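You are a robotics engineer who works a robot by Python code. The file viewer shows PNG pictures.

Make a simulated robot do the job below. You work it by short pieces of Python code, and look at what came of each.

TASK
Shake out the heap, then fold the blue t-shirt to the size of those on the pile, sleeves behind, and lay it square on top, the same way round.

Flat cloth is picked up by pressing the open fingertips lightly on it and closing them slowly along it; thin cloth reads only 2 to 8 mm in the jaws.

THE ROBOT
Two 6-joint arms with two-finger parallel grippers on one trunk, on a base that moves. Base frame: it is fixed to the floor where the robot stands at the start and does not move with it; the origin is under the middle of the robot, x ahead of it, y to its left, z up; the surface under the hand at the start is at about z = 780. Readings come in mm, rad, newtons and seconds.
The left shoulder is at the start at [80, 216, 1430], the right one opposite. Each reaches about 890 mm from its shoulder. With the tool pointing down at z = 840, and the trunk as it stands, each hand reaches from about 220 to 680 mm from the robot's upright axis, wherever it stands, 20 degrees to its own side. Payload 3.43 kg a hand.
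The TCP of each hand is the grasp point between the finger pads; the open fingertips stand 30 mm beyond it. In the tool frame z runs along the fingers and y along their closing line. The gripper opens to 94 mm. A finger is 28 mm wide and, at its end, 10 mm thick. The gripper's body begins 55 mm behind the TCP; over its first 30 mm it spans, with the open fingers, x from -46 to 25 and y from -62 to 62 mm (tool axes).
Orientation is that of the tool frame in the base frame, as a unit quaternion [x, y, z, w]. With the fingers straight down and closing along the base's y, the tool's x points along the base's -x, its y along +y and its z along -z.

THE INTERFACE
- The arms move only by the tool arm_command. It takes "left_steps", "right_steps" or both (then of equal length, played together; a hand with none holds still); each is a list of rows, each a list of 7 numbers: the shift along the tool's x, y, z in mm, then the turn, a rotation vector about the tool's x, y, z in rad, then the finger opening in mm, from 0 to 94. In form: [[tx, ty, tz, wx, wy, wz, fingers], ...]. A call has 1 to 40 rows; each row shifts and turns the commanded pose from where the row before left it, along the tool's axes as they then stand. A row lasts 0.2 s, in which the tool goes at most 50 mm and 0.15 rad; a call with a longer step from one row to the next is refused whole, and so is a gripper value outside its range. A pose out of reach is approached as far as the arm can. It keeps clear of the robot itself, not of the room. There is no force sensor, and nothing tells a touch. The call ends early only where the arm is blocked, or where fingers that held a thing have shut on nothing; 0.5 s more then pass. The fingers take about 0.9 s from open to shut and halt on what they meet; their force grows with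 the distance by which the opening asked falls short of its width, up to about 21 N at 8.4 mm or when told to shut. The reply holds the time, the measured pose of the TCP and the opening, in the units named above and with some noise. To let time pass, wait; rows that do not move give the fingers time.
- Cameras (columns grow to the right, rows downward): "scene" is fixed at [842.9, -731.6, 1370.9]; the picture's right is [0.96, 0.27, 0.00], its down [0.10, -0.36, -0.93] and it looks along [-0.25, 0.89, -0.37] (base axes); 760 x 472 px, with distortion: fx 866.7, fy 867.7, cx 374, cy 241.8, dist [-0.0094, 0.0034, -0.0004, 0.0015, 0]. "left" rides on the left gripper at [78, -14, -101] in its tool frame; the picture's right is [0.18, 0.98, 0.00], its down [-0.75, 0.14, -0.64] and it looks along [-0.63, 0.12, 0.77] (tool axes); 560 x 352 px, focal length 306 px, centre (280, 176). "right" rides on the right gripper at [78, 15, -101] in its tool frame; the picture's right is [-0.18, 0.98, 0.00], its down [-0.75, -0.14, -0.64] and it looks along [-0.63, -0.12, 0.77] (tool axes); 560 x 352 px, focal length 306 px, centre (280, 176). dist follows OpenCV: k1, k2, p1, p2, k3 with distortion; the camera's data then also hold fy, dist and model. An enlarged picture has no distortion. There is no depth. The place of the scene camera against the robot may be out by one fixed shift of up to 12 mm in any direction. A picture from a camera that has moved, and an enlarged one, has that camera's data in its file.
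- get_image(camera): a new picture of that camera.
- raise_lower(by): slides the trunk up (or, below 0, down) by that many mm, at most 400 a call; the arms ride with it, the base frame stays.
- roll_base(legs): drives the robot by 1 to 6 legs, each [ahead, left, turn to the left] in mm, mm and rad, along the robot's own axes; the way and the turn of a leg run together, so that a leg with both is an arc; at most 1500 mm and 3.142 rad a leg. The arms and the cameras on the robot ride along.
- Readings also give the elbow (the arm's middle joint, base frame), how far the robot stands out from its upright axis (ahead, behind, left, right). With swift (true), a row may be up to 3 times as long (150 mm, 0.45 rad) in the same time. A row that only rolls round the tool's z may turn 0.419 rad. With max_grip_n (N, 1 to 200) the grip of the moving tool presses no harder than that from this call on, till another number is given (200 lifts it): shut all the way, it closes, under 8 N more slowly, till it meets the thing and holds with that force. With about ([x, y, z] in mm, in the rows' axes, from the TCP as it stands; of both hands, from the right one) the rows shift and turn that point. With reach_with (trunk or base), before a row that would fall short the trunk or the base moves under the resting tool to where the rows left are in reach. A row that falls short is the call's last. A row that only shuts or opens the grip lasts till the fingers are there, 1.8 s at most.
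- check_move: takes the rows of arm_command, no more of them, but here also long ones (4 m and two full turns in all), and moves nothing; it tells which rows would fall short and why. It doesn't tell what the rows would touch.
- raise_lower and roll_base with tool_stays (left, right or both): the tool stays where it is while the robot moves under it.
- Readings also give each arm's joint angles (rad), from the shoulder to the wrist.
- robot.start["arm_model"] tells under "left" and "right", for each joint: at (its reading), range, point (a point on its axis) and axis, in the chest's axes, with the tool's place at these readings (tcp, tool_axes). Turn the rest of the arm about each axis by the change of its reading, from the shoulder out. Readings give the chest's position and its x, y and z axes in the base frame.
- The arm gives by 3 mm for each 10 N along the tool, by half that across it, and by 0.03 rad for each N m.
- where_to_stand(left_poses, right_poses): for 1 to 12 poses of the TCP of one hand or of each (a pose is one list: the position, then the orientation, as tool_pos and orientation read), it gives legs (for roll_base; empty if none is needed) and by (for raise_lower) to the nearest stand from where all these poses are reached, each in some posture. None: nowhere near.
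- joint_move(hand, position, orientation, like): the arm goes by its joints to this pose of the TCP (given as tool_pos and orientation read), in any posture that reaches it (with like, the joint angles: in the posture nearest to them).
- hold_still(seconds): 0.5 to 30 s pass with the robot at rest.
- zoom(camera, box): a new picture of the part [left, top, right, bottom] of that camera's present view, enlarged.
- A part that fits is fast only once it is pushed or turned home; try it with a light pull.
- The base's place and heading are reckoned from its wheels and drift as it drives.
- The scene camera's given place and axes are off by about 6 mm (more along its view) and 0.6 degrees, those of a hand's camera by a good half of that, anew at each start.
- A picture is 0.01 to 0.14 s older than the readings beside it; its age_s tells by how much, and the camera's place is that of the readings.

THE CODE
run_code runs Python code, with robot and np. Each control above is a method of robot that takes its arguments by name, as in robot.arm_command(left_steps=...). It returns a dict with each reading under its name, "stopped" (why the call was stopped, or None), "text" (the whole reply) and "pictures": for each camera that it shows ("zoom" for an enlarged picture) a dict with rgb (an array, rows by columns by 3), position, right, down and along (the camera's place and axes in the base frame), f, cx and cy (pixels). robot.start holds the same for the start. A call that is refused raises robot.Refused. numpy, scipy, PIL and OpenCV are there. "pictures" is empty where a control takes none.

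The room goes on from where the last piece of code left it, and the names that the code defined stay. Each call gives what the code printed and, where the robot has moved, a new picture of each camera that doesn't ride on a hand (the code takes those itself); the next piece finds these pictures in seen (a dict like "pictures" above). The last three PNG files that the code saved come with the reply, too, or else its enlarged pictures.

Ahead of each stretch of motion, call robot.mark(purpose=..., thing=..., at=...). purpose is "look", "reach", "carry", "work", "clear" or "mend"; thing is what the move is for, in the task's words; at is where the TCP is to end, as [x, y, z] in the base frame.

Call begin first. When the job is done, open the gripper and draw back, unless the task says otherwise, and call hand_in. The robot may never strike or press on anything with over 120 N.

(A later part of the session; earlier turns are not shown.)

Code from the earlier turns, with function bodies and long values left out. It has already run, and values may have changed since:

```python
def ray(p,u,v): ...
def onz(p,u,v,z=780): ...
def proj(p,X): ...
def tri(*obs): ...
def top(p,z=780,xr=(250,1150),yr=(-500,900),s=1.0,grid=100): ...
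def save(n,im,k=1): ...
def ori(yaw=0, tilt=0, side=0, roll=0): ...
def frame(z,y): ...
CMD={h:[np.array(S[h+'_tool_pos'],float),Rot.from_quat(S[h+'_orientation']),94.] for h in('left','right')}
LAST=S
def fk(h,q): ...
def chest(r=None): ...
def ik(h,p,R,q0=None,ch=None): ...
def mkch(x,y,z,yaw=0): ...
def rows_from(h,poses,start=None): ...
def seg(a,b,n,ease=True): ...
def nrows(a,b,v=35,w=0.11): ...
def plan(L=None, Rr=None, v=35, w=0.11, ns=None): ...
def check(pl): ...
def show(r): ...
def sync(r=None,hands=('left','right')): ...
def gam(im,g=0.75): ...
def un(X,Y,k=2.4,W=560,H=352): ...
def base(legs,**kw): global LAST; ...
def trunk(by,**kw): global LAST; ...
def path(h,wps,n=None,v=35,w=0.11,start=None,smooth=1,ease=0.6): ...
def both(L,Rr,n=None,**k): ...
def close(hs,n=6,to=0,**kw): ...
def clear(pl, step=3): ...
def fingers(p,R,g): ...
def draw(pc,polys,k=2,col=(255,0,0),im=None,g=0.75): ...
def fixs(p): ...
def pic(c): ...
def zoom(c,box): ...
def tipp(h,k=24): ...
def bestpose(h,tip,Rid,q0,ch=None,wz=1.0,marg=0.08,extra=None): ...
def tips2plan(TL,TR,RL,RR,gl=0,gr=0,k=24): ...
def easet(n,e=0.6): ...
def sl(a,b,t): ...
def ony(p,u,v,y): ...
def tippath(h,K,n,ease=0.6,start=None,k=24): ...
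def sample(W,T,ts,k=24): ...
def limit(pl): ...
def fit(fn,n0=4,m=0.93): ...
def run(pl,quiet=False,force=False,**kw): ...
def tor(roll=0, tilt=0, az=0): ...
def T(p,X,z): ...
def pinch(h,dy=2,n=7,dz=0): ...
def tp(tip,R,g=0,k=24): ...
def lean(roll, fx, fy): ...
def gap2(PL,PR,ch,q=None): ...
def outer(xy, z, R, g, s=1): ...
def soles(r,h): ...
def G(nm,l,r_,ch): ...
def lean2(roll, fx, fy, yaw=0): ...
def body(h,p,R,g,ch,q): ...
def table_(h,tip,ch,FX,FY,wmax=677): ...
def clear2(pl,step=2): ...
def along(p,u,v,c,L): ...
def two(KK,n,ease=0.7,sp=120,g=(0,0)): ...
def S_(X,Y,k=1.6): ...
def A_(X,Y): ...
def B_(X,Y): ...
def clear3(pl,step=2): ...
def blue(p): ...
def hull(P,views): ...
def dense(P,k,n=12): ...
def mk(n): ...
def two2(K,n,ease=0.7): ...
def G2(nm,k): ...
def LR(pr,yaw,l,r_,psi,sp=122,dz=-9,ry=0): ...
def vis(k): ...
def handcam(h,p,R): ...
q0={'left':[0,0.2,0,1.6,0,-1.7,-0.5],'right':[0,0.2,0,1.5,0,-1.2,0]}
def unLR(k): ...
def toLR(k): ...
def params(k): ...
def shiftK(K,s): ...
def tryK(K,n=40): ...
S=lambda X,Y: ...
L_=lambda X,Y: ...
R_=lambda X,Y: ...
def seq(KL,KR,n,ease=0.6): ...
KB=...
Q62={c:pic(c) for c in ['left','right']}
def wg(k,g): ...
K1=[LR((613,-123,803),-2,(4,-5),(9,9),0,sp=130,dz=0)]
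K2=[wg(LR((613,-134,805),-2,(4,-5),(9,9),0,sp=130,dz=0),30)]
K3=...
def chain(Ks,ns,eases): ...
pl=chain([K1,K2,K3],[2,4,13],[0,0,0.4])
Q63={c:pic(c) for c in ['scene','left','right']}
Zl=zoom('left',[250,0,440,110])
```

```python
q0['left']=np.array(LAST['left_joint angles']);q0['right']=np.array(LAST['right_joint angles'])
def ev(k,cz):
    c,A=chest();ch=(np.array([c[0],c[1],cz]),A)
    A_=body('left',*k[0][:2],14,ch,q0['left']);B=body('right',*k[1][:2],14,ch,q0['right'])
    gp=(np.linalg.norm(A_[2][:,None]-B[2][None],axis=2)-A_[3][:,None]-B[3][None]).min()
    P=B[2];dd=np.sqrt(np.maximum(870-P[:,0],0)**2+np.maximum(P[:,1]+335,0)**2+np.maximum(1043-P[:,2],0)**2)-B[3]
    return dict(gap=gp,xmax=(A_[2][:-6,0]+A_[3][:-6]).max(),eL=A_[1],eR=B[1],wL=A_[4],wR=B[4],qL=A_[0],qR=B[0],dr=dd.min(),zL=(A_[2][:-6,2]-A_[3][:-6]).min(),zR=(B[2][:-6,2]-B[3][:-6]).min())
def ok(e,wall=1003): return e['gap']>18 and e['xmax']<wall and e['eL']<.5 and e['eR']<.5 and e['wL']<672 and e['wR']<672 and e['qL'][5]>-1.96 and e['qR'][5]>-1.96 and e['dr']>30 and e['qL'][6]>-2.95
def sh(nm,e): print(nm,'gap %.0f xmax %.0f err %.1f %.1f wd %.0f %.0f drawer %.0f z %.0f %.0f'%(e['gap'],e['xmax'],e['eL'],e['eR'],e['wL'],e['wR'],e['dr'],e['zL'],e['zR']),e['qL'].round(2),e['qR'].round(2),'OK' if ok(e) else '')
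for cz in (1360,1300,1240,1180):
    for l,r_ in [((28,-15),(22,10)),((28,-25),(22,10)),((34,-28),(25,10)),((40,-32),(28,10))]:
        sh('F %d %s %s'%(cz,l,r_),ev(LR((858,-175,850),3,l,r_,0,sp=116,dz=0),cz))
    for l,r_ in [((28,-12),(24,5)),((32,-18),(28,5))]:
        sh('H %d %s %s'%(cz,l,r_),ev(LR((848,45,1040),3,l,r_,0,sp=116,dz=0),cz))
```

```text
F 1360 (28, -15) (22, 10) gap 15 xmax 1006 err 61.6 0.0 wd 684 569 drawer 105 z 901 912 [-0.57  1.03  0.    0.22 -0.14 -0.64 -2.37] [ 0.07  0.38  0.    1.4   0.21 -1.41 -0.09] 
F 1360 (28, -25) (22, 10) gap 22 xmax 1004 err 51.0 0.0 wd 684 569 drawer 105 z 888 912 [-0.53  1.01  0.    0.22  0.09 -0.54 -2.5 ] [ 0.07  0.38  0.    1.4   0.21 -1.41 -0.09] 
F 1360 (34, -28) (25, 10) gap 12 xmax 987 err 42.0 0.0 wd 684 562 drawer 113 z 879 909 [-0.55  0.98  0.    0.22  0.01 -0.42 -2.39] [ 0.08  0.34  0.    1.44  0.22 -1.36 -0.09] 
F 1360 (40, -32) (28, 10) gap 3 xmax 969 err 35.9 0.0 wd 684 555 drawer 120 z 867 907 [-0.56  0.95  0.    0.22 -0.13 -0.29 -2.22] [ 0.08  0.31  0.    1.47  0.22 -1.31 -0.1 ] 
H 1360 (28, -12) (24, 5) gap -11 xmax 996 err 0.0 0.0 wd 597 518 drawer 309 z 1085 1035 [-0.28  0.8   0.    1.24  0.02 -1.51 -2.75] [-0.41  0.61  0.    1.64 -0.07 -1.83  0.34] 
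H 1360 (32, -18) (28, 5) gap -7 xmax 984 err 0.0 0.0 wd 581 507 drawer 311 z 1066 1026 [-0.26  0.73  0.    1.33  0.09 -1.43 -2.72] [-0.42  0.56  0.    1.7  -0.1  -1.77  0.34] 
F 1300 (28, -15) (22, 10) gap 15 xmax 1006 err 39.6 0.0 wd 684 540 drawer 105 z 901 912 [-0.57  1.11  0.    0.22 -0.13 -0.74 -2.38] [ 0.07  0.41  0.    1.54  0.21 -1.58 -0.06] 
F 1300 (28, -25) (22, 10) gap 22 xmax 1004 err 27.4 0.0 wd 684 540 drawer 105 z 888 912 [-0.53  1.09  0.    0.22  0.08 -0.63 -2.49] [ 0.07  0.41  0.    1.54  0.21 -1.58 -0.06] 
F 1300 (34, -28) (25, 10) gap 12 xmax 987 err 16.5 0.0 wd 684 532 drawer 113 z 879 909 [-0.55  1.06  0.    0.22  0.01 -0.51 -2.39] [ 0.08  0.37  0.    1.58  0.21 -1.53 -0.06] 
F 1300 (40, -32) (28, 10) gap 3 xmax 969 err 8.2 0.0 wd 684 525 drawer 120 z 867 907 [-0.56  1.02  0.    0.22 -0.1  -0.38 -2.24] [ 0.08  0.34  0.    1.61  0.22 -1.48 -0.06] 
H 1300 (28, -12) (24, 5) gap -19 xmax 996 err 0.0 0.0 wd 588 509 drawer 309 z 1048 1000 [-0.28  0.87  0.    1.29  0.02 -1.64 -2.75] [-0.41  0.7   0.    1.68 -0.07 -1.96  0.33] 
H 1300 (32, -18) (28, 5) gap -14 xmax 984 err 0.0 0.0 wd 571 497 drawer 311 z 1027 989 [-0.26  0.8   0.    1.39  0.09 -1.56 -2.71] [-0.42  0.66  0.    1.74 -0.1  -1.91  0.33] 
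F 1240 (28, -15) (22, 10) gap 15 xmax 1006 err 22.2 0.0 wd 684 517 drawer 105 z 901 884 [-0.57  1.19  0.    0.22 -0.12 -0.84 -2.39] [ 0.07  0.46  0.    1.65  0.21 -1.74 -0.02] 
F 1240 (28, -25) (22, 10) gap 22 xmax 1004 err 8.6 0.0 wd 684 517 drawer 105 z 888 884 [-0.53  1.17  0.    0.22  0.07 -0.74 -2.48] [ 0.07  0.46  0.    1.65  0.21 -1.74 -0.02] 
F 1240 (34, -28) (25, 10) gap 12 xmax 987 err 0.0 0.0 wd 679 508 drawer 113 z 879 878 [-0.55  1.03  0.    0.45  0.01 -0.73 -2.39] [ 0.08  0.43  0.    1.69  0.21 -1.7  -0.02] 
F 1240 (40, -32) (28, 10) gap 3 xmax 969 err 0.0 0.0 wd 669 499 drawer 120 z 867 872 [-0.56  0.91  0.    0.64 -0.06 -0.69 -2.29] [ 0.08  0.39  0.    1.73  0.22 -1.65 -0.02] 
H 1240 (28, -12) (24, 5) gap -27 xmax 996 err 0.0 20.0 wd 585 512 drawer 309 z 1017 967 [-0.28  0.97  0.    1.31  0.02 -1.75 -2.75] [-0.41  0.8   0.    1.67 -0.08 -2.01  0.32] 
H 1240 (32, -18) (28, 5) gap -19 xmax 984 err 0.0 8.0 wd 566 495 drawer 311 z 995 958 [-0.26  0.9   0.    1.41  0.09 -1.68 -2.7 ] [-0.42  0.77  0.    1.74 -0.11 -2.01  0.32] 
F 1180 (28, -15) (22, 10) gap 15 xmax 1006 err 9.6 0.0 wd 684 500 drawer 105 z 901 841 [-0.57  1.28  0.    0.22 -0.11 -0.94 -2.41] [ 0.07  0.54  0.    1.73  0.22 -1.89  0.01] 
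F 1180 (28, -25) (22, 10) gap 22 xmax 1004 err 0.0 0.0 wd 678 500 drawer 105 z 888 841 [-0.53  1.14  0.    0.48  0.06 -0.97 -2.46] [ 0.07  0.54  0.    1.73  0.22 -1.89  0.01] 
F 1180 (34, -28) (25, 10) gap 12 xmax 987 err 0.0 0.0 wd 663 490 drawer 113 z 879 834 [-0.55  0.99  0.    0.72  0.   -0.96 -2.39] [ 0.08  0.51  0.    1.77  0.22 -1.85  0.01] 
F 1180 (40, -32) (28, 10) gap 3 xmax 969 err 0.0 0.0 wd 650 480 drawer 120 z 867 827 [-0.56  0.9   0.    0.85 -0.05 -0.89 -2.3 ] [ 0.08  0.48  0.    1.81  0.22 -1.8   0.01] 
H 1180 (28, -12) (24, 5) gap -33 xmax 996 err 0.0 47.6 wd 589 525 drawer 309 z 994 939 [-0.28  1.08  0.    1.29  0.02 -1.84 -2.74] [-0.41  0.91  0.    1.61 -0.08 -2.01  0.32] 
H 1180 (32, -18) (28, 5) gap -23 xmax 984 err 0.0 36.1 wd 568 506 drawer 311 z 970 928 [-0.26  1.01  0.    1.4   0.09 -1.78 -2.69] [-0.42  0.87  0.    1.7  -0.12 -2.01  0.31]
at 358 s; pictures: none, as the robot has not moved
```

```python
import itertools
def best(nm,tip,cz,sp=120,yaw=3,wall=1005,LX=(28,34,40,46),LY=(-20,-26,-32,-38),RX=(24,32,40,48),RY=(10,20,30),n=3):
    c,A=chest();ch=(np.array([c[0],c[1],cz]),A);Ls=[];Rs=[]
    for lx,ly in itertools.product(LX,LY):
        k=LR(tip,yaw,(lx,ly),(0,0),0,sp=sp,dz=0)[0];b=body('left',*k[:2],14,ch,q0['left'])
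        if b[1]<.5 and b[4]<672 and b[0][5]>-1.96 and b[0][6]>-2.95 and (b[2][:-6,0]+b[3][:-6]).max()<wall: Ls.append(((lx,ly),b))
    for rx,ry in itertools.product(RX,RY):
        k=LR(tip,yaw,(0,0),(rx,ry),0,sp=sp,dz=0)[1];b=body('right',*k[:2],14,ch,q0['right']);P=b[2]
        dd=(np.sqrt(np.maximum(870-P[:,0],0)**2+np.maximum(P[:,1]+335,0)**2+np.maximum(1043-P[:,2],0)**2)-b[3]).min()
        if b[1]<.5 and b[4]<672 and b[0][5]>-1.96 and dd>30: Rs.append(((rx,ry),b))
    o=[]
    for (l,a),(r_,b) in itertools.product(Ls,Rs):
        gp=(np.linalg.norm(a[2][:,None]-b[2][None],axis=2)-a[3][:,None]-b[3][None]).min()
        if gp>20: o.append((np.hypot(*l)+np.hypot(*r_),l,r_,round(gp),round(a[4])))
    o.sort();print(nm,cz,[x[1:] for x in o[:n]])
for cz in (1300,1250,1200):
    best('final',(857,-174,850),cz);best('mid',(853,-110,985),cz);best('hang',(848,40,1040),cz)
best('hang',(848,40,1060),1360);best('lift',(640,50,1050),1360,yaw=-3,LX=(28,34,40,46,52),RX=(32,40,48,56))
```

```text
final 1300 []
mid 1300 [((28, -20), (24, 10), 23, 651), ((28, -26), (24, 10), 29, 643), ((28, -20), (24, 20), 31, 651)]
hang 1300 [((28, -20), (24, 20), 25, 586), ((28, -32), (24, 10), 33, 578), ((28, -26), (24, 20), 35, 581)]
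final 1250 [((40, -38), (24, 20), 23, 670), ((40, -38), (32, 20), 24, 670), ((40, -38), (24, 30), 23, 670)]
mid 1250 [((28, -20), (32, 10), 27, 643), ((28, -26), (32, 10), 38, 635), ((28, -20), (32, 20), 43, 643)]
hang 1250 [((28, -20), (32, 20), 22, 582), ((28, -20), (24, 30), 38, 582), ((28, -26), (32, 20), 35, 577)]
final 1200 [((34, -38), (24, 10), 23, 660), ((34, -32), (24, 20), 28, 665), ((34, -32), (32, 10), 28, 665)]
mid 1200 [((28, -20), (40, 10), 30, 640), ((28, -20), (32, 30), 46, 640), ((28, -20), (40, 20), 45, 640)]
hang 1200 [((28, -20), (32, 30), 31, 583), ((28, -26), (32, 30), 46, 577), ((28, -26), (40, 20), 31, 577)]
hang 1360 [((28, -26), (24, 10), 21, 588), ((28, -20), (24, 20), 27, 591), ((28, -32), (24, 10), 33, 585)]
lift 1360 [((28, -26), (32, 20), 27, 401), ((28, -20), (32, 30), 28, 404), ((28, -32), (32, 20), 42, 401)]
at 358 s; pictures: none, as the robot has not moved
```

```python
RLf=lean2(-180,25,-11,yaw=-6);gL=outer((755,54),784.3,RLf,46,-1)
RRf=lean2(0,22,-8,yaw=-6);gR=outer((637,64),784.0,RRf,43,1)
for h,g_,s in (('left',gL,-1),('right',gR,1)):
    p,R,g=g_;print(h,p.round(1),'inner pad',(p+R.apply([0,-s*g/2,30])).round(1),'outer',(p+R.apply([0,s*g/2,30])).round(1))
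G2('L pinch',(gL,CMD['right']))
G2('L pinch2',(gL,tp((590,-45,890),lean2(0,18,14),44,30)))
tLe=np.array([751,15,800.])
for l in [(20,-36),(15,-40),(25,-42),(10,-40)]:
    G2(str(l),(tp(tLe,lean2(-180,*l,yaw=-6),0,30),gR))
```

```text
left [740.6  38.  816.3] inner pad [750.3   9.1 794. ] outer [755.   54.  785.3]
right [624.   47.9 815.2] inner pad [632.5  21.7 790.7] outer [637.   64.  784.7]
L pinch  gap  36 xmax  801 zminL  847 zminR  948 yminR -227 err 0.0 0.0 wd 544 369 [-0.43  0.14  0.    1.52  0.03 -1.19 -2.78] [-0.41 -0.1   0.    2.23  0.09 -1.9   0.46]
L pinch2 gap  68 xmax  801 zminL  847 zminR  950 yminR -247 err 0.0 0.0 wd 544 352 [-0.43  0.14  0.    1.52  0.03 -1.19 -2.78] [-0.34 -0.26  0.    2.29  0.12 -1.65  0.41]
(20, -36) gap   9 xmax  820 zminL  828 zminR  852 yminR -227 err 0.0 0.0 wd 559 515 [-0.24  0.15  0.    1.45  0.57 -1.16 -3.  ] [-0.79  0.04  0.    1.66 -0.38 -1.55  0.84]
(15, -40) gap  16 xmax  835 zminL  824 zminR  852 yminR -227 err 11.8 0.0 wd 568 515 [-0.22  0.19  0.    1.4   0.64 -1.25 -3.  ] [-0.79  0.04  0.    1.66 -0.38 -1.55  0.84]
(25, -42) gap  15 xmax  807 zminL  815 zminR  852 yminR -227 err 9.3 0.0 wd 554 515 [-0.23  0.09  0.    1.48  0.66 -1.04 -3.  ] [-0.79  0.04  0.    1.66 -0.38 -1.55  0.84]
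(10, -40) gap  16 xmax  848 zminL  826 zminR  852 yminR -227 err 15.8 0.0 wd 578 515 [-0.21  0.24  0.    1.35  0.65 -1.34 -3.  ] [-0.79  0.04  0.    1.66 -0.38 -1.55  0.84]
at 358 s; pictures: none, as the robot has not moved
```

```python
for tip,l in [((755,75,870),(12,-22)),((760,90,870),(20,-22)),((755,100,860),(20,-20))]:
    G2(str(l),(tp(tip,lean2(-176,*l,yaw=-3),46,30),gR))
tRe=np.array([633,26,797.])
for r_ in [(25,25),(28,30),(30,35)]:
    G2(str(r_),(gL,tp(tRe,lean2(0,*r_,yaw=-6),0,30)))
```

```text
(12, -22) gap  21 xmax  838 zminL  923 zminR  852 yminR -227 err 0.0 0.0 wd 512 515 [-0.2   0.23  0.    1.67  0.34 -1.62 -2.81] [-0.79  0.04  0.    1.66 -0.38 -1.55  0.84]
(20, -22) gap  27 xmax  821 zminL  918 zminR  852 yminR -227 err 0.0 0.0 wd 493 515 [-0.18  0.15  0.    1.75  0.31 -1.49 -2.83] [-0.79  0.04  0.    1.66 -0.38 -1.55  0.84]
(20, -20) gap  27 xmax  816 zminL  911 zminR  852 yminR -227 err 0.0 0.0 wd 493 515 [-0.18  0.13  0.    1.76  0.28 -1.48 -2.85] [-0.79  0.04  0.    1.66 -0.38 -1.55  0.84]
(25, 25) gap  41 xmax  801 zminL  847 zminR  838 yminR -251 err 0.0 0.0 wd 544 458 [-0.43  0.14  0.    1.52  0.03 -1.19 -2.78] [-0.49 -0.24  0.    1.9   0.09 -1.06  0.67]
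(28, 30) gap  49 xmax  801 zminL  847 zminR  828 yminR -257 err 0.0 0.0 wd 544 459 [-0.43  0.14  0.    1.52  0.03 -1.19 -2.78] [-0.47 -0.29  0.    1.89  0.15 -0.92  0.66]
(30, 35) gap  50 xmax  801 zminL  847 zminR  819 yminR -261 err 0.0 0.0 wd 544 463 [-0.43  0.14  0.    1.52  0.03 -1.19 -2.78] [-0.44 -0.32  0.    1.88  0.23 -0.8   0.62]
at 358 s; pictures: none, as the robot has not moved
```

```python
kLw=tp((760,92,866),lean2(-177,20,-24,yaw=-3),46,30)
hR=(gR[0]+[-4,0,46],RRf,43)
KLa=[tp((756,72,874),lean2(-177,14,-20,yaw=-2),46,30),kLw]
KRa=[tp((610,5,880),lean2(0,15,4,yaw=-3),45,30),hR]
pl=fit(lambda n:seq(KLa,KRa,n),n0=7);print(len(pl['left']));clear2(pl,1)
robot.mark(purpose='reach',thing='blue t-shirt',at=[float(v) for v in gR[0]])
r=run(pl)
Q64={c:pic(c) for c in ['left','right']}
save('a',gam(Q64['right']['rgb'][::-1,::-1]),2.4)
save('b',gam(top(Q64['right'],793,(560,820),(-100,120),4,20)))
save('c',gam(Q64['left']['rgb'][::-1,::-1]),2.4)
```

```text
7
gaps [60. 63. 69. 70. 63. 44. 31. 31.] xmax 847 ymin -227 err 0.0 0.0 wdL 535
t 360.4 stopped: None
left [750.1, 104.9, 892.6] err [-0.3  0.9  0.8] 0.004 grip 46.6 q [-0.161, 0.136, 0.0, 1.745, 0.351, -1.468, -2.862]
right [620.0, 48.5, 861.1] err [-0.   0.6 -0.1] 0.005 grip 43.7 q [-0.798, 0.042, 0.0, 1.801, -0.389, -1.688, 0.798]
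base [210.1, 37.8, -0.001] chest [208.8, 36.9, 1360.3]
at 360 s; pictures: scene, a.png, b.png, c.png
```

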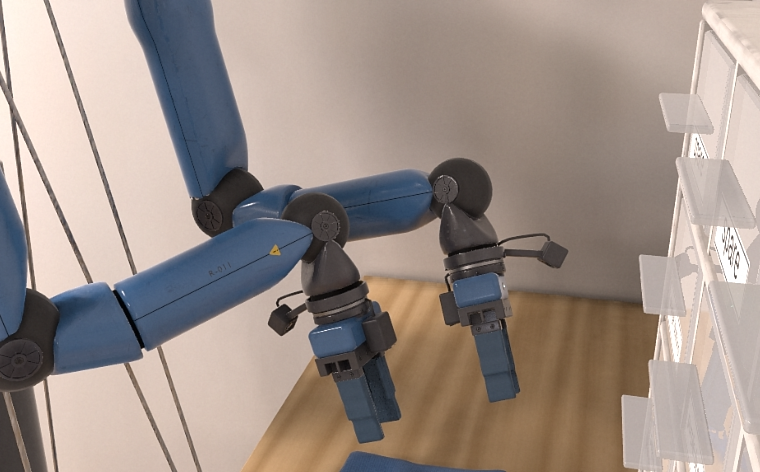

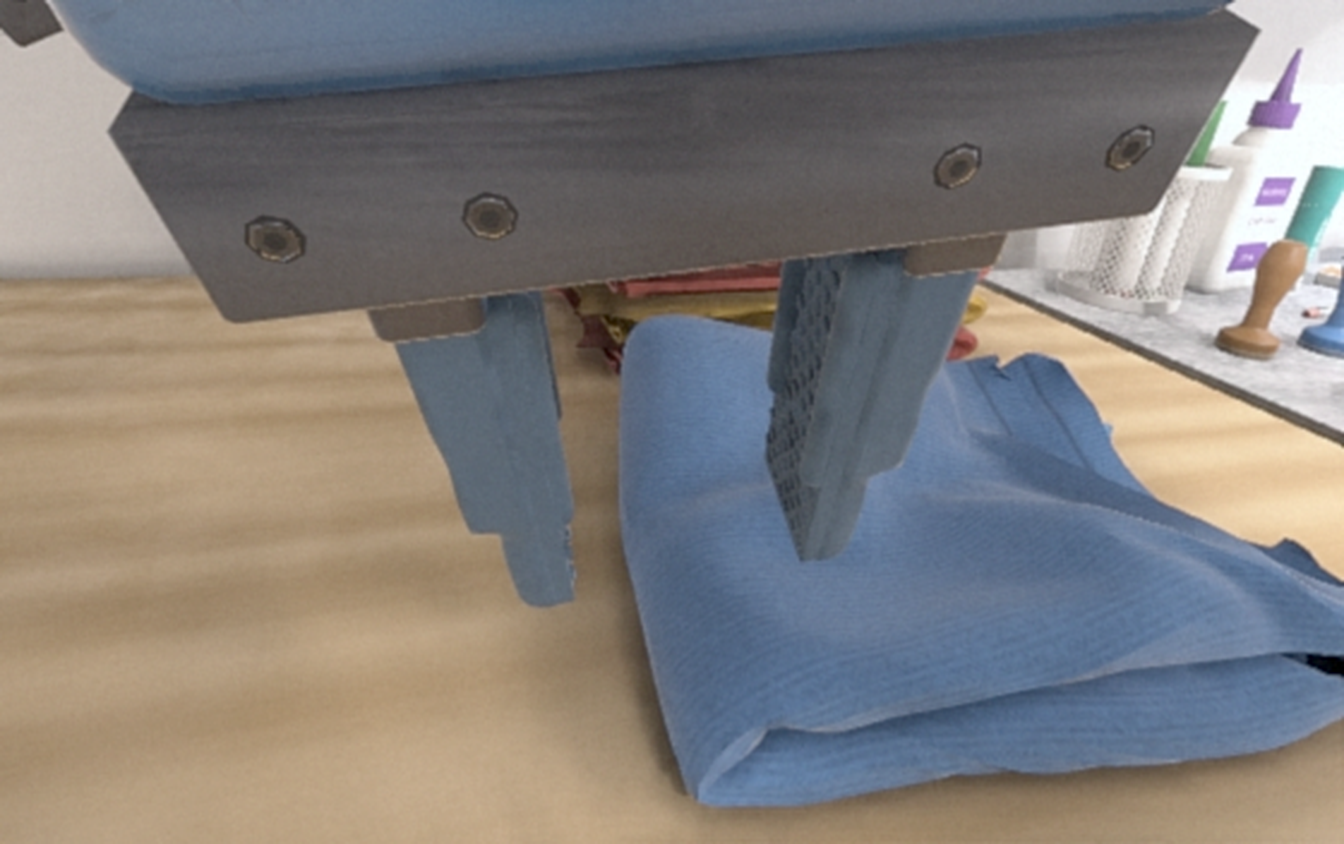

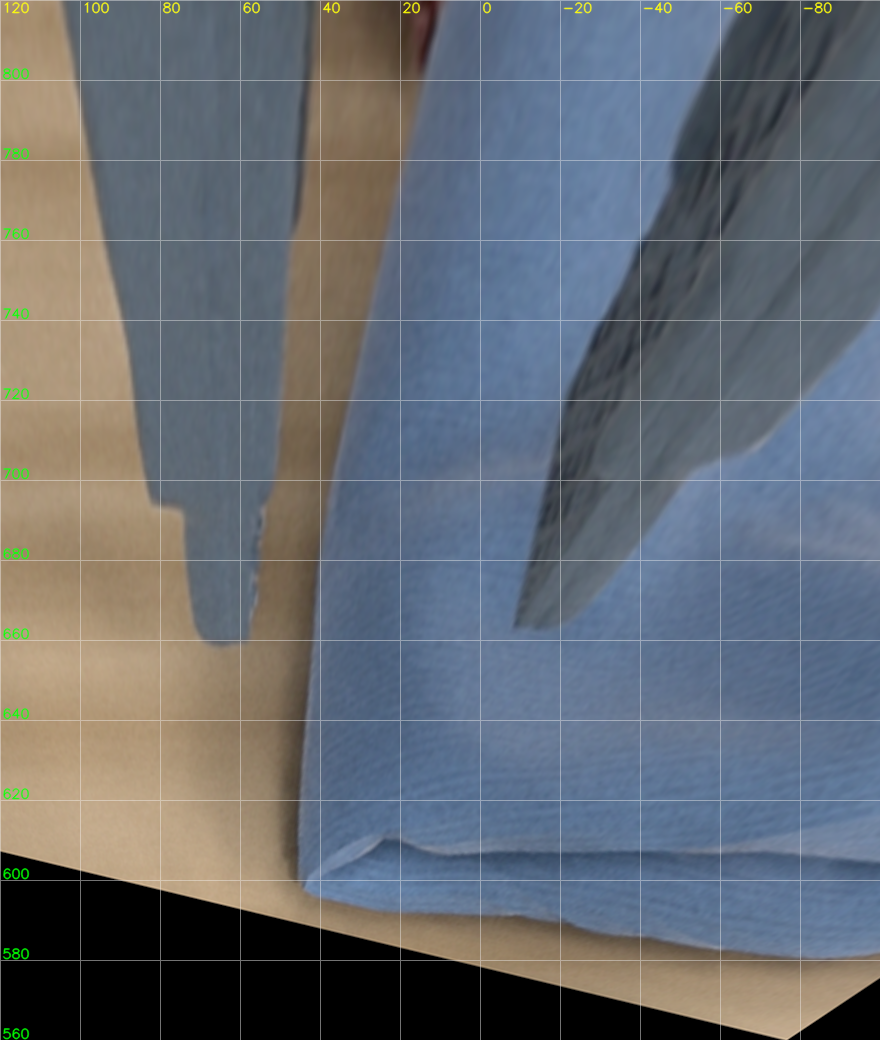

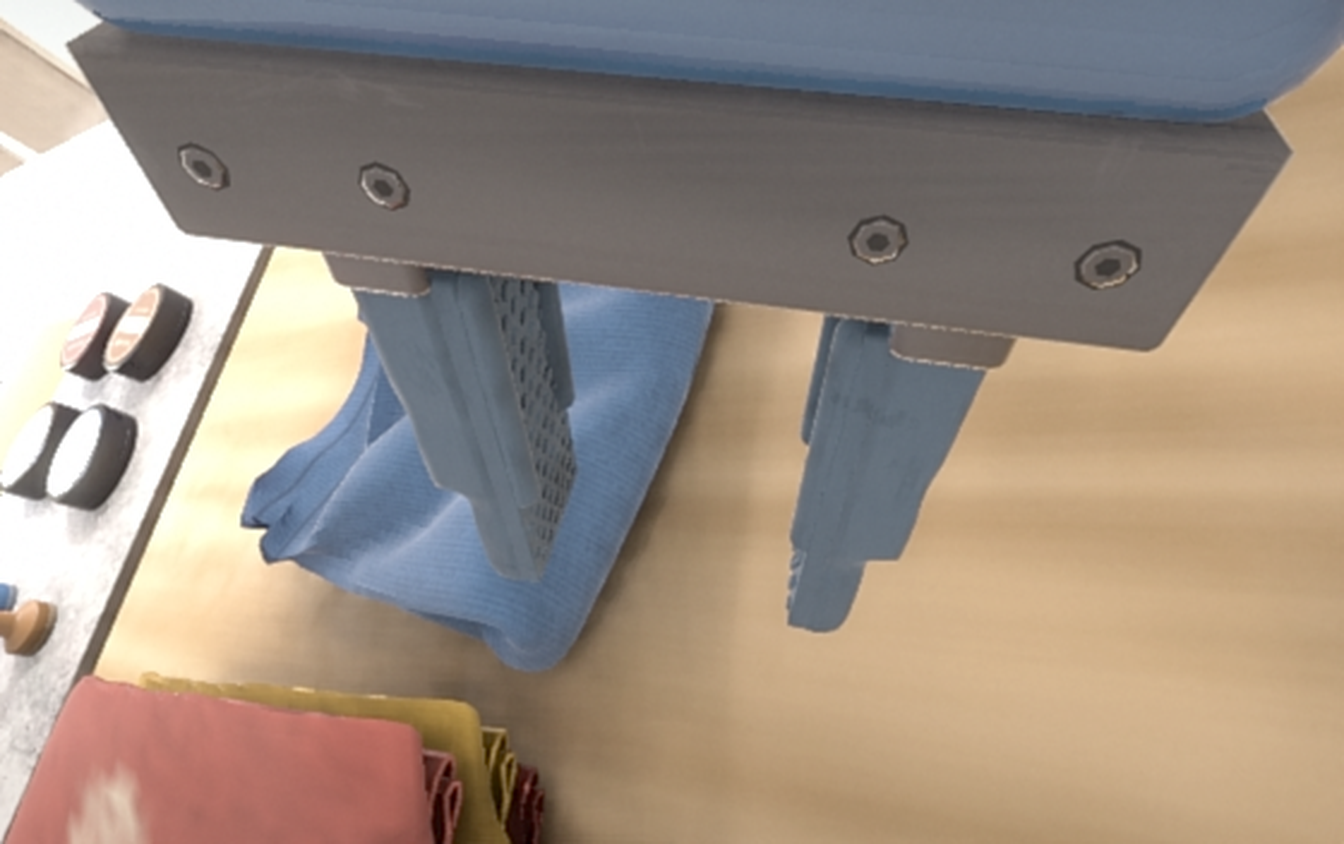

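```python
gR=outer((637,59),783.6,RRf,43,1)
robot.mark(purpose='reach',thing='blue t-shirt',at=[float(v) for v in gR[0]])
r=run({'right':path('right',[gR],n=5)});soles(r,'right')
r=run({'right':pinch('right',dy=-15,n=8,dz=-1.5)});soles(r,'right')
Q65={c:pic(c) for c in ['right']}
save('a',gam(Q65['right']['rgb'][::-1,::-1]),2.4)
tR=tipp('right',30);print(tR)
```

```text
t 361.8 stopped: None
left [749.6, 105.0, 892.6] err [-0.8  1.   0.8] 0.004 grip 46.6 q [-0.161, 0.136, 0.0, 1.744, 0.351, -1.466, -2.862]
right [623.5, 43.9, 816.6] err [-0.5  1.   1.8] 0.004 grip 43.9 q [-0.78, 0.03, 0.0, 1.672, -0.384, -1.553, 0.836]
base [210.1, 37.8, -0.001] chest [207.8, 37.0, 1360.5]
right +y sole [637.1  64.4 785.5] -y sole [631.6  13.3 792.7]
t 363.8 stopped: None
left [749.7, 105.1, 892.5] err [-0.7  1.1  0.7] 0.004 grip 46.6 q [-0.161, 0.136, 0.0, 1.744, 0.351, -1.468, -2.862]
right [622.5, 30.9, 818.3] err [0.1 2.8 2.9] 0.005 grip 6.1 q [-0.757, 0.003, 0.0, 1.709, -0.38, -1.555, 0.81]
base [210.1, 37.8, -0.001] chest [208.1, 37.1, 1360.3]
right +y sole [634.1  32.7 789.8] -y sole [632.6  18.8 791.8]
[633.22184122  23.0532204  787.87568369]
at 364 s; pictures: scene, a.png
```

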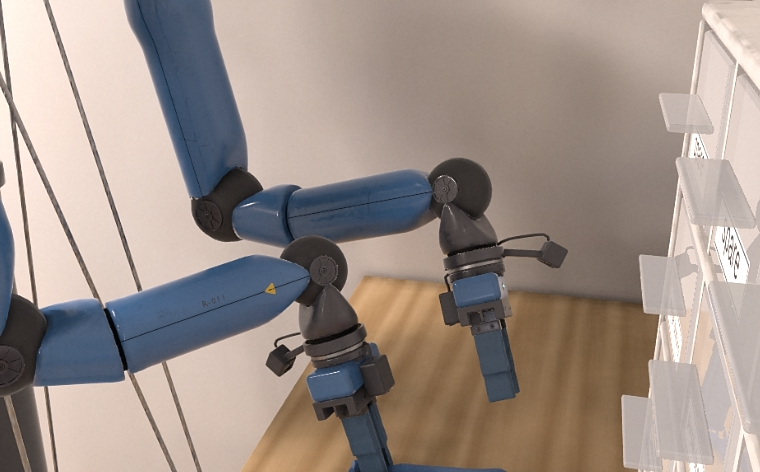

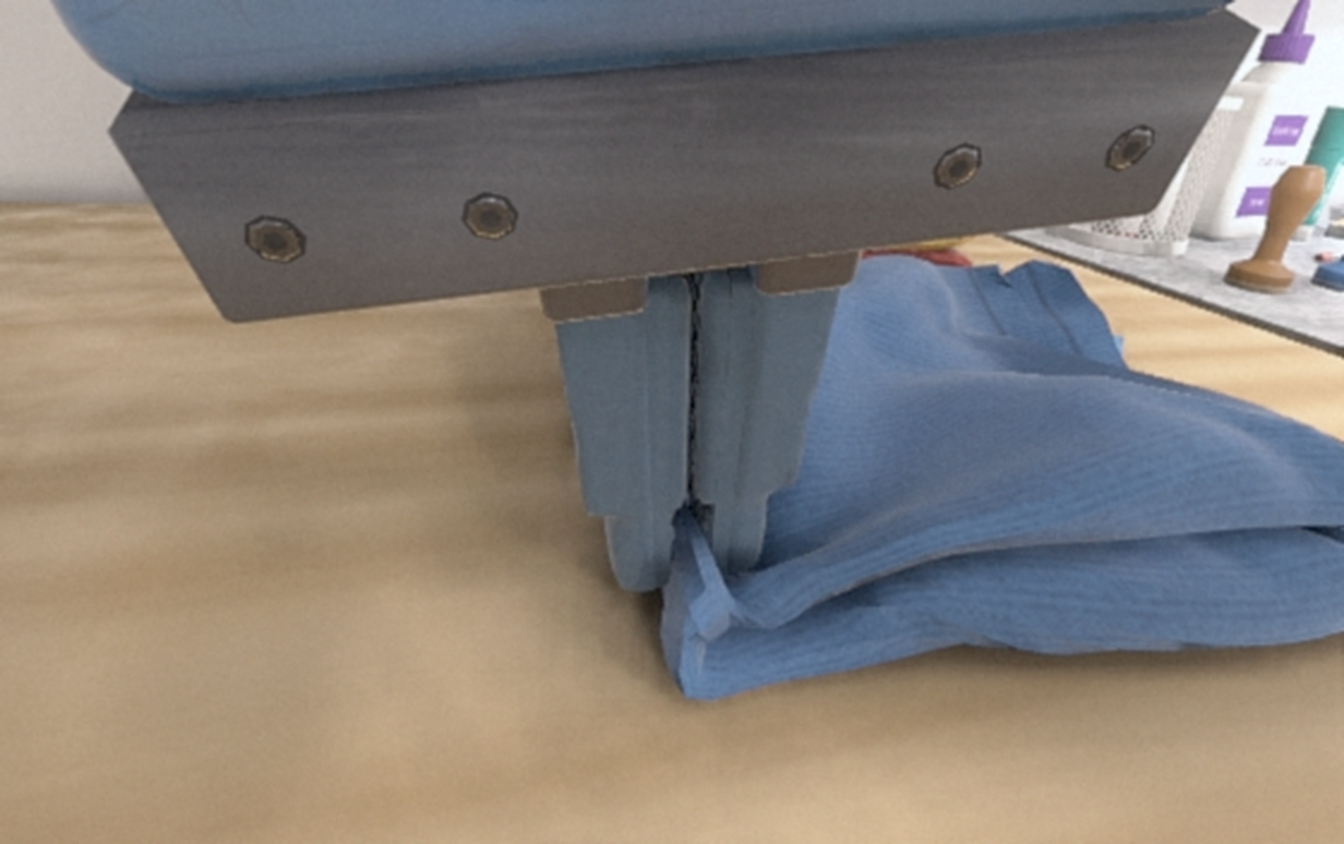

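```python
RLf=lean2(-180,25,-11,yaw=-6);gL=outer((755,52),784.3,RLf,48,-1)
kR=tp(tR+[0,3,10],lean2(0,25,22,yaw=-6),0,30)
KLa=[tp((758,70,858),lean2(-178,22,-19,yaw=-4),48,30),(gL[0]+[-4,0,50],RLf,48)]
KRa=[tp(tR+[0,1,7],lean2(0,24,10,yaw=-6),0,30),kR]
pl=fit(lambda n:seq(KLa,KRa,n),n0=7);print(len(pl['left']));clear2(pl,1)
robot.mark(purpose='reach',thing='blue t-shirt',at=[float(v) for v in gL[0]])
r=run(pl)
Q66={c:pic(c) for c in ['left','right']}
save('a',gam(Q66['right']['rgb'][::-1,::-1]),2.4)
save('b',gam(top(Q66['left'],800,(580,820),(-100,120),4,20)))
save('c',gam(Q66['left']['rgb'][::-1,::-1]),2.4)
```

```text
7
gaps [57. 65. 72. 70. 57. 50. 45. 45.] xmax 821 ymin -249 err 0.0 0.0 wdL 510
t 366.0 stopped: None
left [736.0, 35.9, 866.9] err [-0.5  0.8  0.4] 0.006 grip 46.6 q [-0.436, 0.136, 0.0, 1.684, 0.028, -1.349, -2.759]
right [619.4, 17.7, 823.5] err [-0.1  0.5  0.4] 0.003 grip 5.4 q [-0.527, -0.225, 0.0, 1.902, 0.026, -1.105, 0.709]
base [210.1, 37.8, -0.001] chest [208.3, 36.8, 1360.3]
at 366 s; pictures: scene, a.png, b.png, c.png
```

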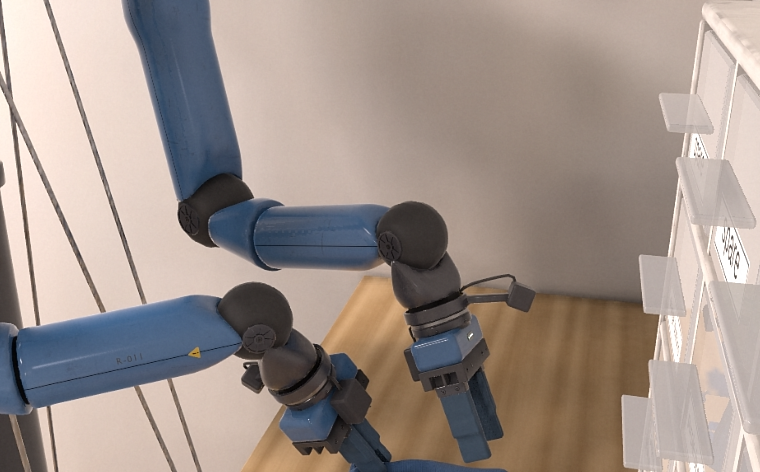

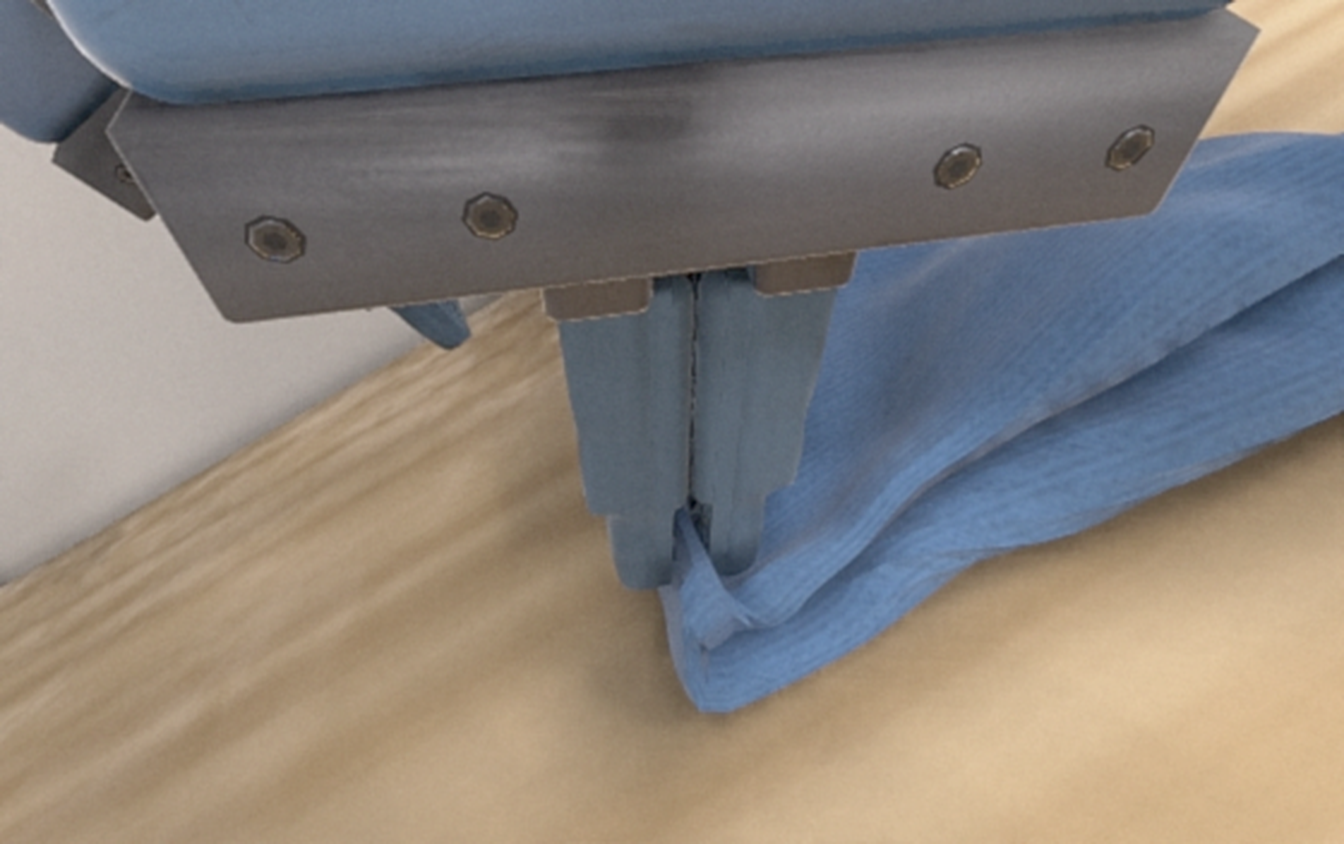

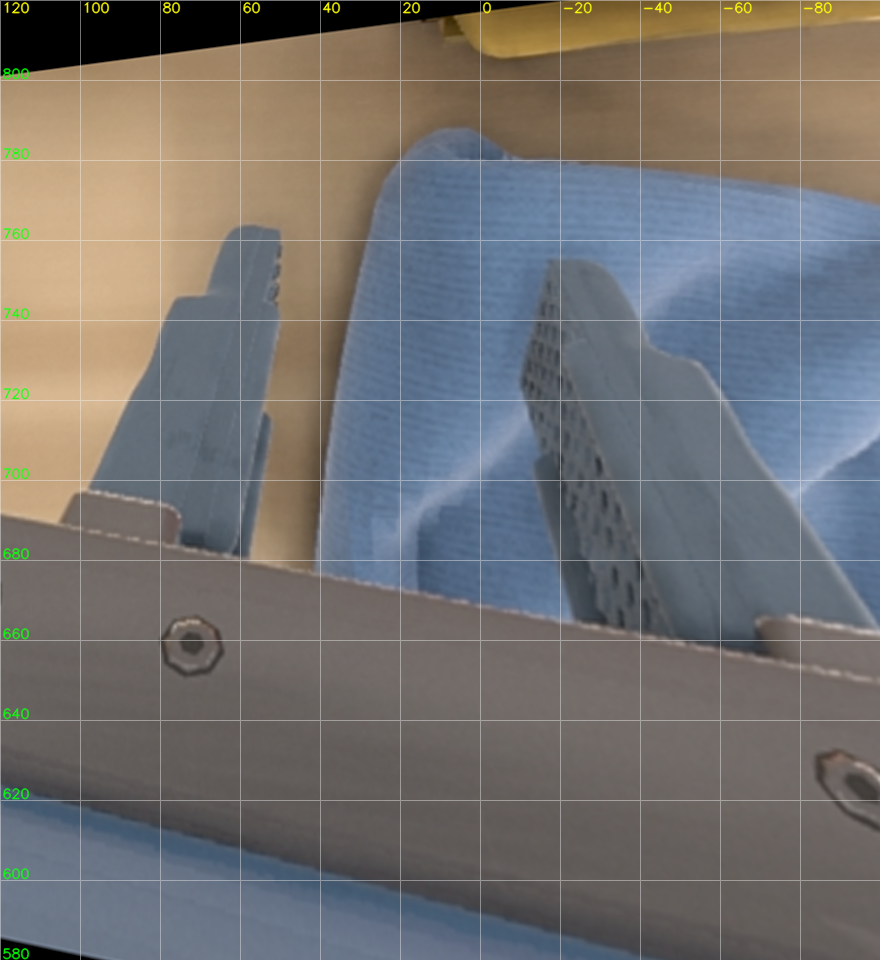

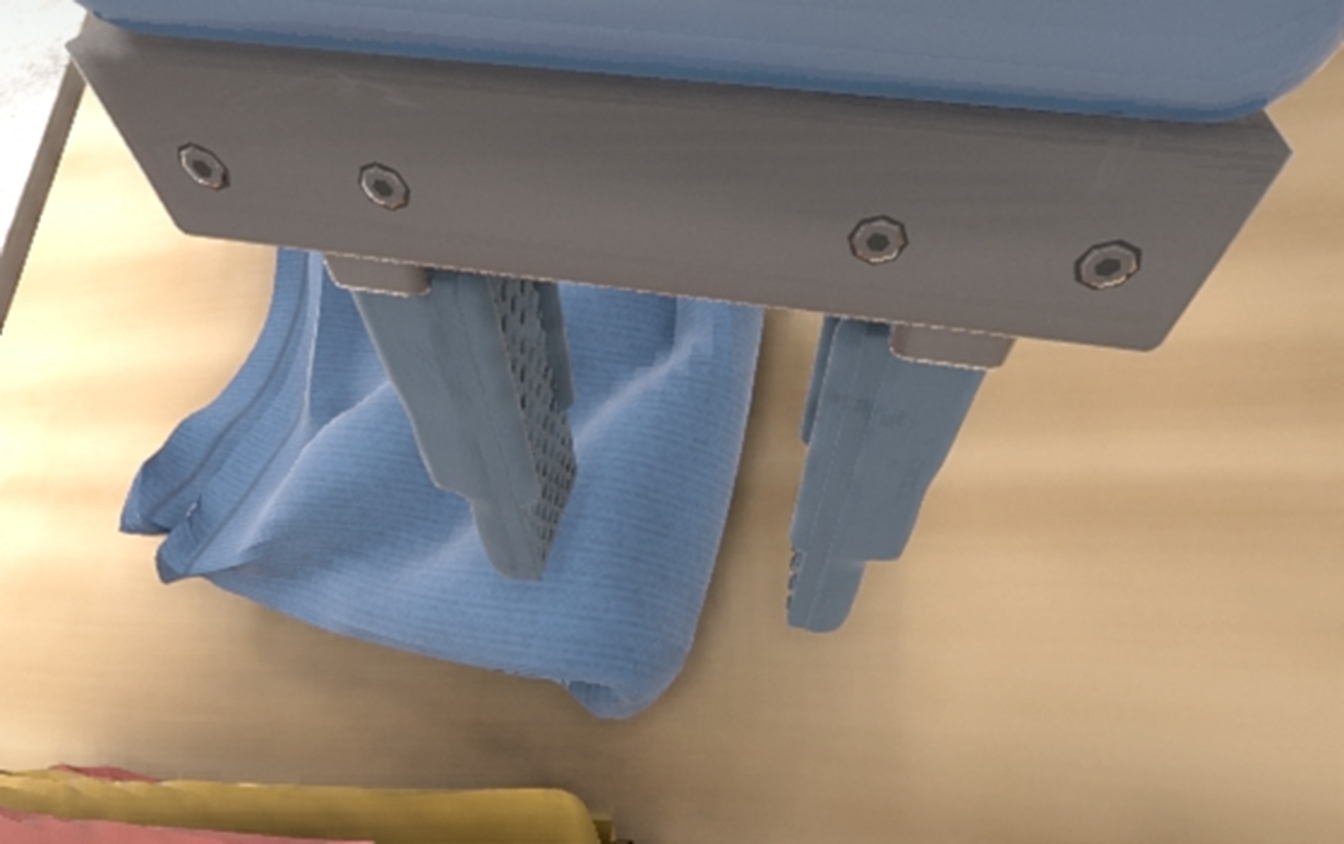

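```python
gL=outer((753,51),784.0,RLf,48,-1)
robot.mark(purpose='reach',thing='blue t-shirt',at=[float(v) for v in gL[0]])
r=run({'left':path('left',[gL],n=6)});soles(r,'left')
Q67a=pic('left')
r=run({'left':pinch('left',dy=17,n=9,dz=-2.5)});soles(r,'left')
Q67={c:pic(c) for c in ['left']}
save('a',gam(Q67a['rgb'][::-1,::-1]),2.0)
save('b',gam(Q67['left']['rgb'][::-1,::-1]),2.4)
tL=tipp('left',30);tR=tipp('right',30);print(tL,tR,np.linalg.norm(tL-tR))
```

```text
t 368.1 stopped: None
left [737.7, 34.8, 818.6] err [-0.8  0.7  2.4] 0.009 grip 47.0 q [-0.435, 0.134, 0.0, 1.534, 0.033, -1.194, -2.765]
right [618.9, 18.3, 823.8] err [-0.6  1.1  0.7] 0.004 grip 5.2 q [-0.529, -0.225, 0.0, 1.902, 0.024, -1.105, 0.71]
base [210.1, 37.8, -0.001] chest [207.9, 36.9, 1360.4]
left +y sole [747.1   1.3 797.4] -y sole [752.5  55.  786.5]
t 370.5 stopped: None
left [736.2, 18.9, 819.9] err [-0.5  1.4  2.9] 0.005 grip 7.9 q [-0.471, 0.15, 0.0, 1.518, 0.014, -1.194, -2.73]
right [618.9, 18.4, 823.8] err [-0.6  1.2  0.7] 0.005 grip 5.2 q [-0.529, -0.225, 0.0, 1.902, 0.024, -1.105, 0.71]
base [210.1, 37.8, -0.001] chest [207.9, 37.1, 1360.3]
left +y sole [747.4   4.5 794.8] -y sole [749.1  20.  791.7]
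[748.79307278  10.97376119 790.27721379] [633.22184122  26.0532204  797.87568369] 116.79827224361263
at 371 s; pictures: scene, a.png, b.png
```

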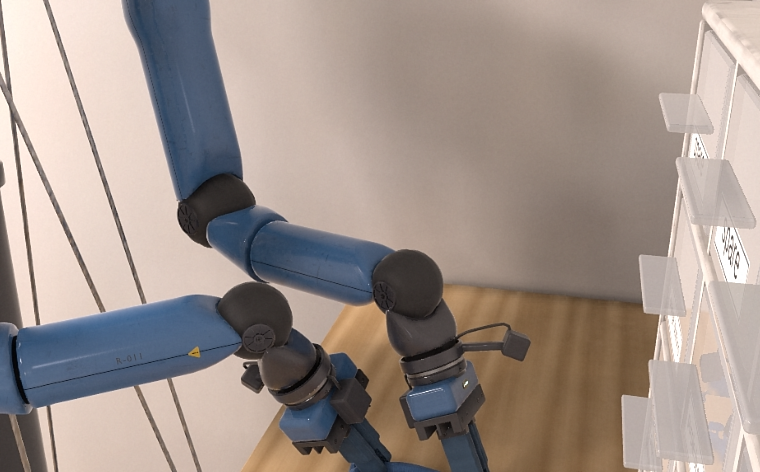

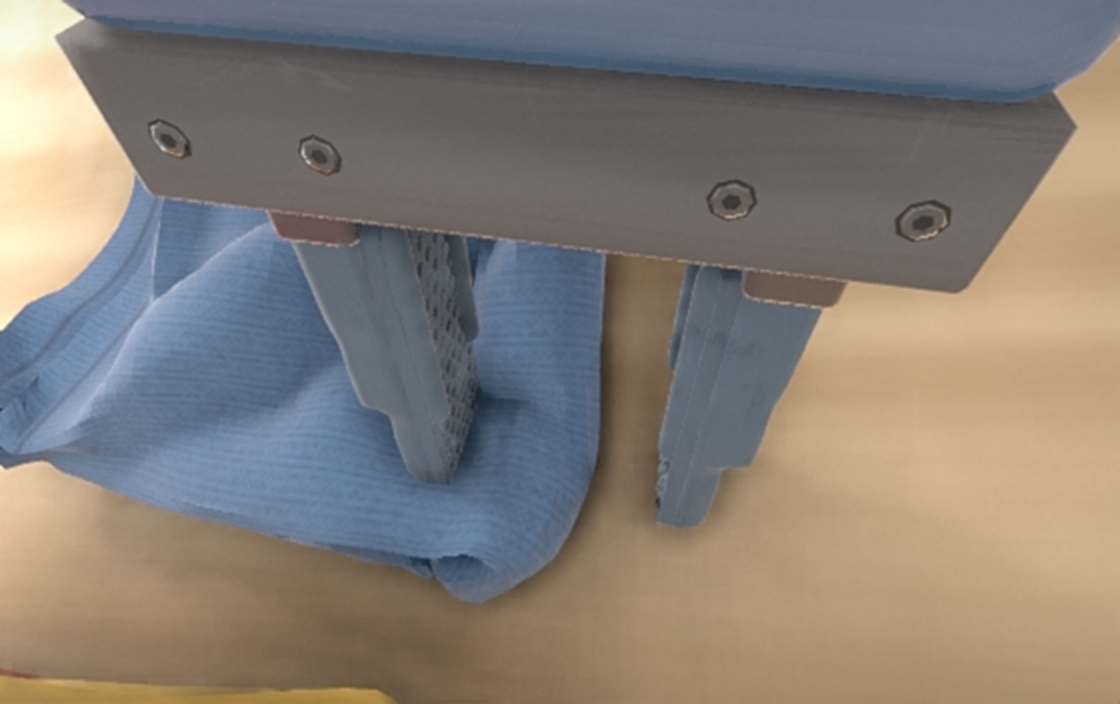

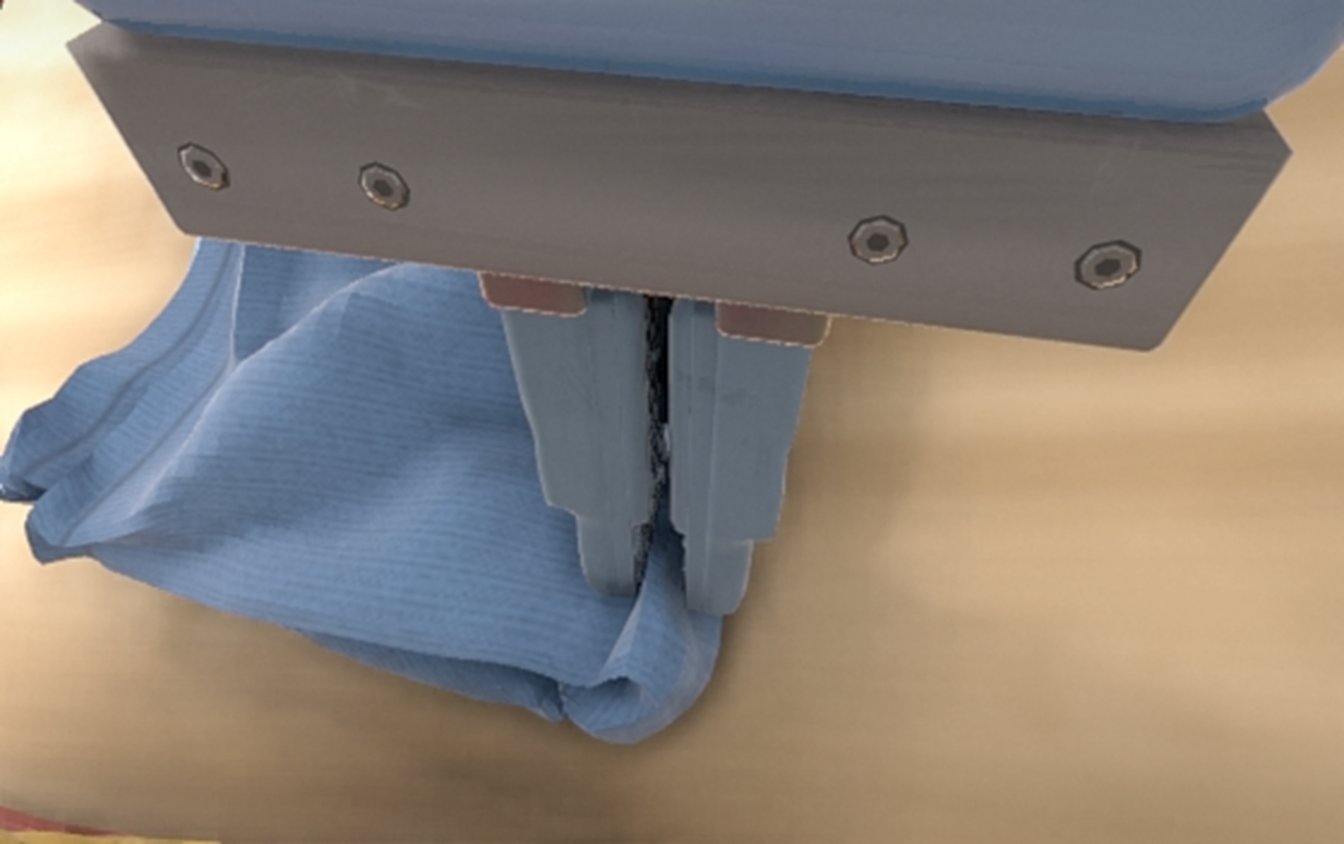

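```python
def best2(nm,tip,cz,sp=117,yaw=3,wall=1003,LX=(22,28,34,40),LY=(-8,-15,-22,-30),RX=(24,32,40,48),RY=(-8,0,8,16,24),n=4,mg=20):
    c,A=chest();ch=(np.array([c[0],c[1],cz]),A);Ls=[];Rs=[]
    for lx,ly in itertools.product(LX,LY):
        k=LR(tip,yaw,(lx,ly),(0,0),0,sp=sp,dz=0)[0];b=body('left',*k[:2],10,ch,q0['left'])
        if b[1]<.5 and b[4]<672 and b[0][5]>-1.96 and b[0][6]>-2.95 and (b[2][:-6,0]+b[3][:-6]).max()<wall: Ls.append(((lx,ly),b))
    for rx,ry in itertools.product(RX,RY):
        k=LR(tip,yaw,(0,0),(rx,ry),0,sp=sp,dz=0)[1];b=body('right',*k[:2],10,ch,q0['right']);P=b[2]
        dd=(np.sqrt(np.maximum(870-P[:,0],0)**2+np.maximum(P[:,1]+335,0)**2+np.maximum(1043-P[:,2],0)**2)-b[3]).min()
        if b[1]<.5 and b[4]<672 and b[0][5]>-1.96 and dd>30: Rs.append(((rx,ry),b))
    o=[]
    for (l,a),(r_,b) in itertools.product(Ls,Rs):
        gp=(np.linalg.norm(a[2][:,None]-b[2][None],axis=2)-a[3][:,None]-b[3][None]).min()
        if gp>mg: o.append(((r_[1]-l[1])+0.6*abs(l[0]-25)+0.6*abs(r_[0]-22),l,r_,round(gp),round(a[4])))
    o.sort();print(nm,cz,[x[1:] for x in o[:n]])
q0['left']=np.array(LAST['left_joint angles']);q0['right']=np.array(LAST['right_joint angles'])
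best2('l1',(638,25,930),1360,yaw=-5);best2('l2',(655,45,1020),1360,yaw=-2);best2('l3',(740,60,1050),1360,yaw=1)
for cz in (1360,1280,1210):
    best2('hang',(846,55,1040),cz);best2('m1',(848,-30,1025),cz);best2('m2',(852,-120,965),cz,LY=(-15,-22,-30,-36));
best2('fin',(857,-174,850),1210,LX=(28,34,40,46),LY=(-22,-28,-34,-40))
```

```text
l1 1360 [((22, -30), (32, 0), 22, 473), ((22, -30), (48, -8), 21, 473), ((22, -30), (24, 8), 33, 473), ((22, -22), (24, 16), 31, 472)]
l2 1360 [((22, -22), (24, 16), 23, 440), ((22, -30), (32, 8), 30, 439), ((22, -22), (32, 16), 23, 440), ((28, -30), (32, 8), 23, 423)]
l3 1360 [((22, -22), (24, 16), 23, 503), ((22, -30), (32, 8), 29, 501), ((22, -22), (32, 16), 23, 503), ((28, -30), (32, 8), 21, 483)]
hang 1360 [((28, -30), (24, 8), 25, 584), ((28, -22), (24, 16), 23, 587), ((28, -15), (24, 24), 23, 592), ((28, -30), (32, 8), 26, 584)]
m1 1360 [((28, -22), (48, -8), 23, 615), ((28, -30), (40, -8), 23, 609), ((28, -22), (40, 0), 20, 615), ((28, -30), (32, 0), 24, 609)]
m2 1360 [((28, -22), (40, -8), 30, 670), ((34, -15), (48, -8), 20, 668), ((28, -30), (32, -8), 27, 662), ((28, -22), (32, 0), 27, 670)]
hang 1280 [((28, -30), (32, 8), 23, 570), ((28, -30), (24, 16), 33, 570), ((28, -22), (24, 24), 33, 575), ((28, -30), (40, 8), 26, 570)]
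m1 1280 [((28, -30), (48, -8), 20, 593), ((28, -15), (24, 24), 27, 610), ((28, -30), (40, 0), 25, 593), ((28, -22), (40, 8), 21, 602)]
m2 1280 [((28, -15), (48, -8), 28, 661), ((28, -22), (40, -8), 29, 650), ((28, -15), (40, 0), 28, 661), ((28, -30), (32, -8), 25, 640)]
hang 1210 [((28, -30), (40, 8), 23, 567), ((28, -22), (32, 24), 26, 573), ((28, -30), (48, 8), 23, 567), ((28, -30), (40, 16), 33, 567)]
m1 1210 [((28, -30), (40, 0), 21, 589), ((28, -30), (48, 0), 25, 589), ((28, -30), (40, 8), 34, 589), ((28, -22), (40, 16), 30, 598)]
m2 1210 [((28, -15), (48, -8), 24, 652), ((28, -22), (48, -8), 27, 640), ((28, -15), (48, 0), 25, 652), ((28, -30), (40, -8), 27, 629)]
fin 1210 [((28, -40), (24, -8), 25, 670), ((34, -28), (40, -8), 26, 671), ((28, -40), (32, -8), 37, 670), ((34, -28), (48, -8), 39, 671)]
at 371 s; pictures: none, as the robot has not moved
```

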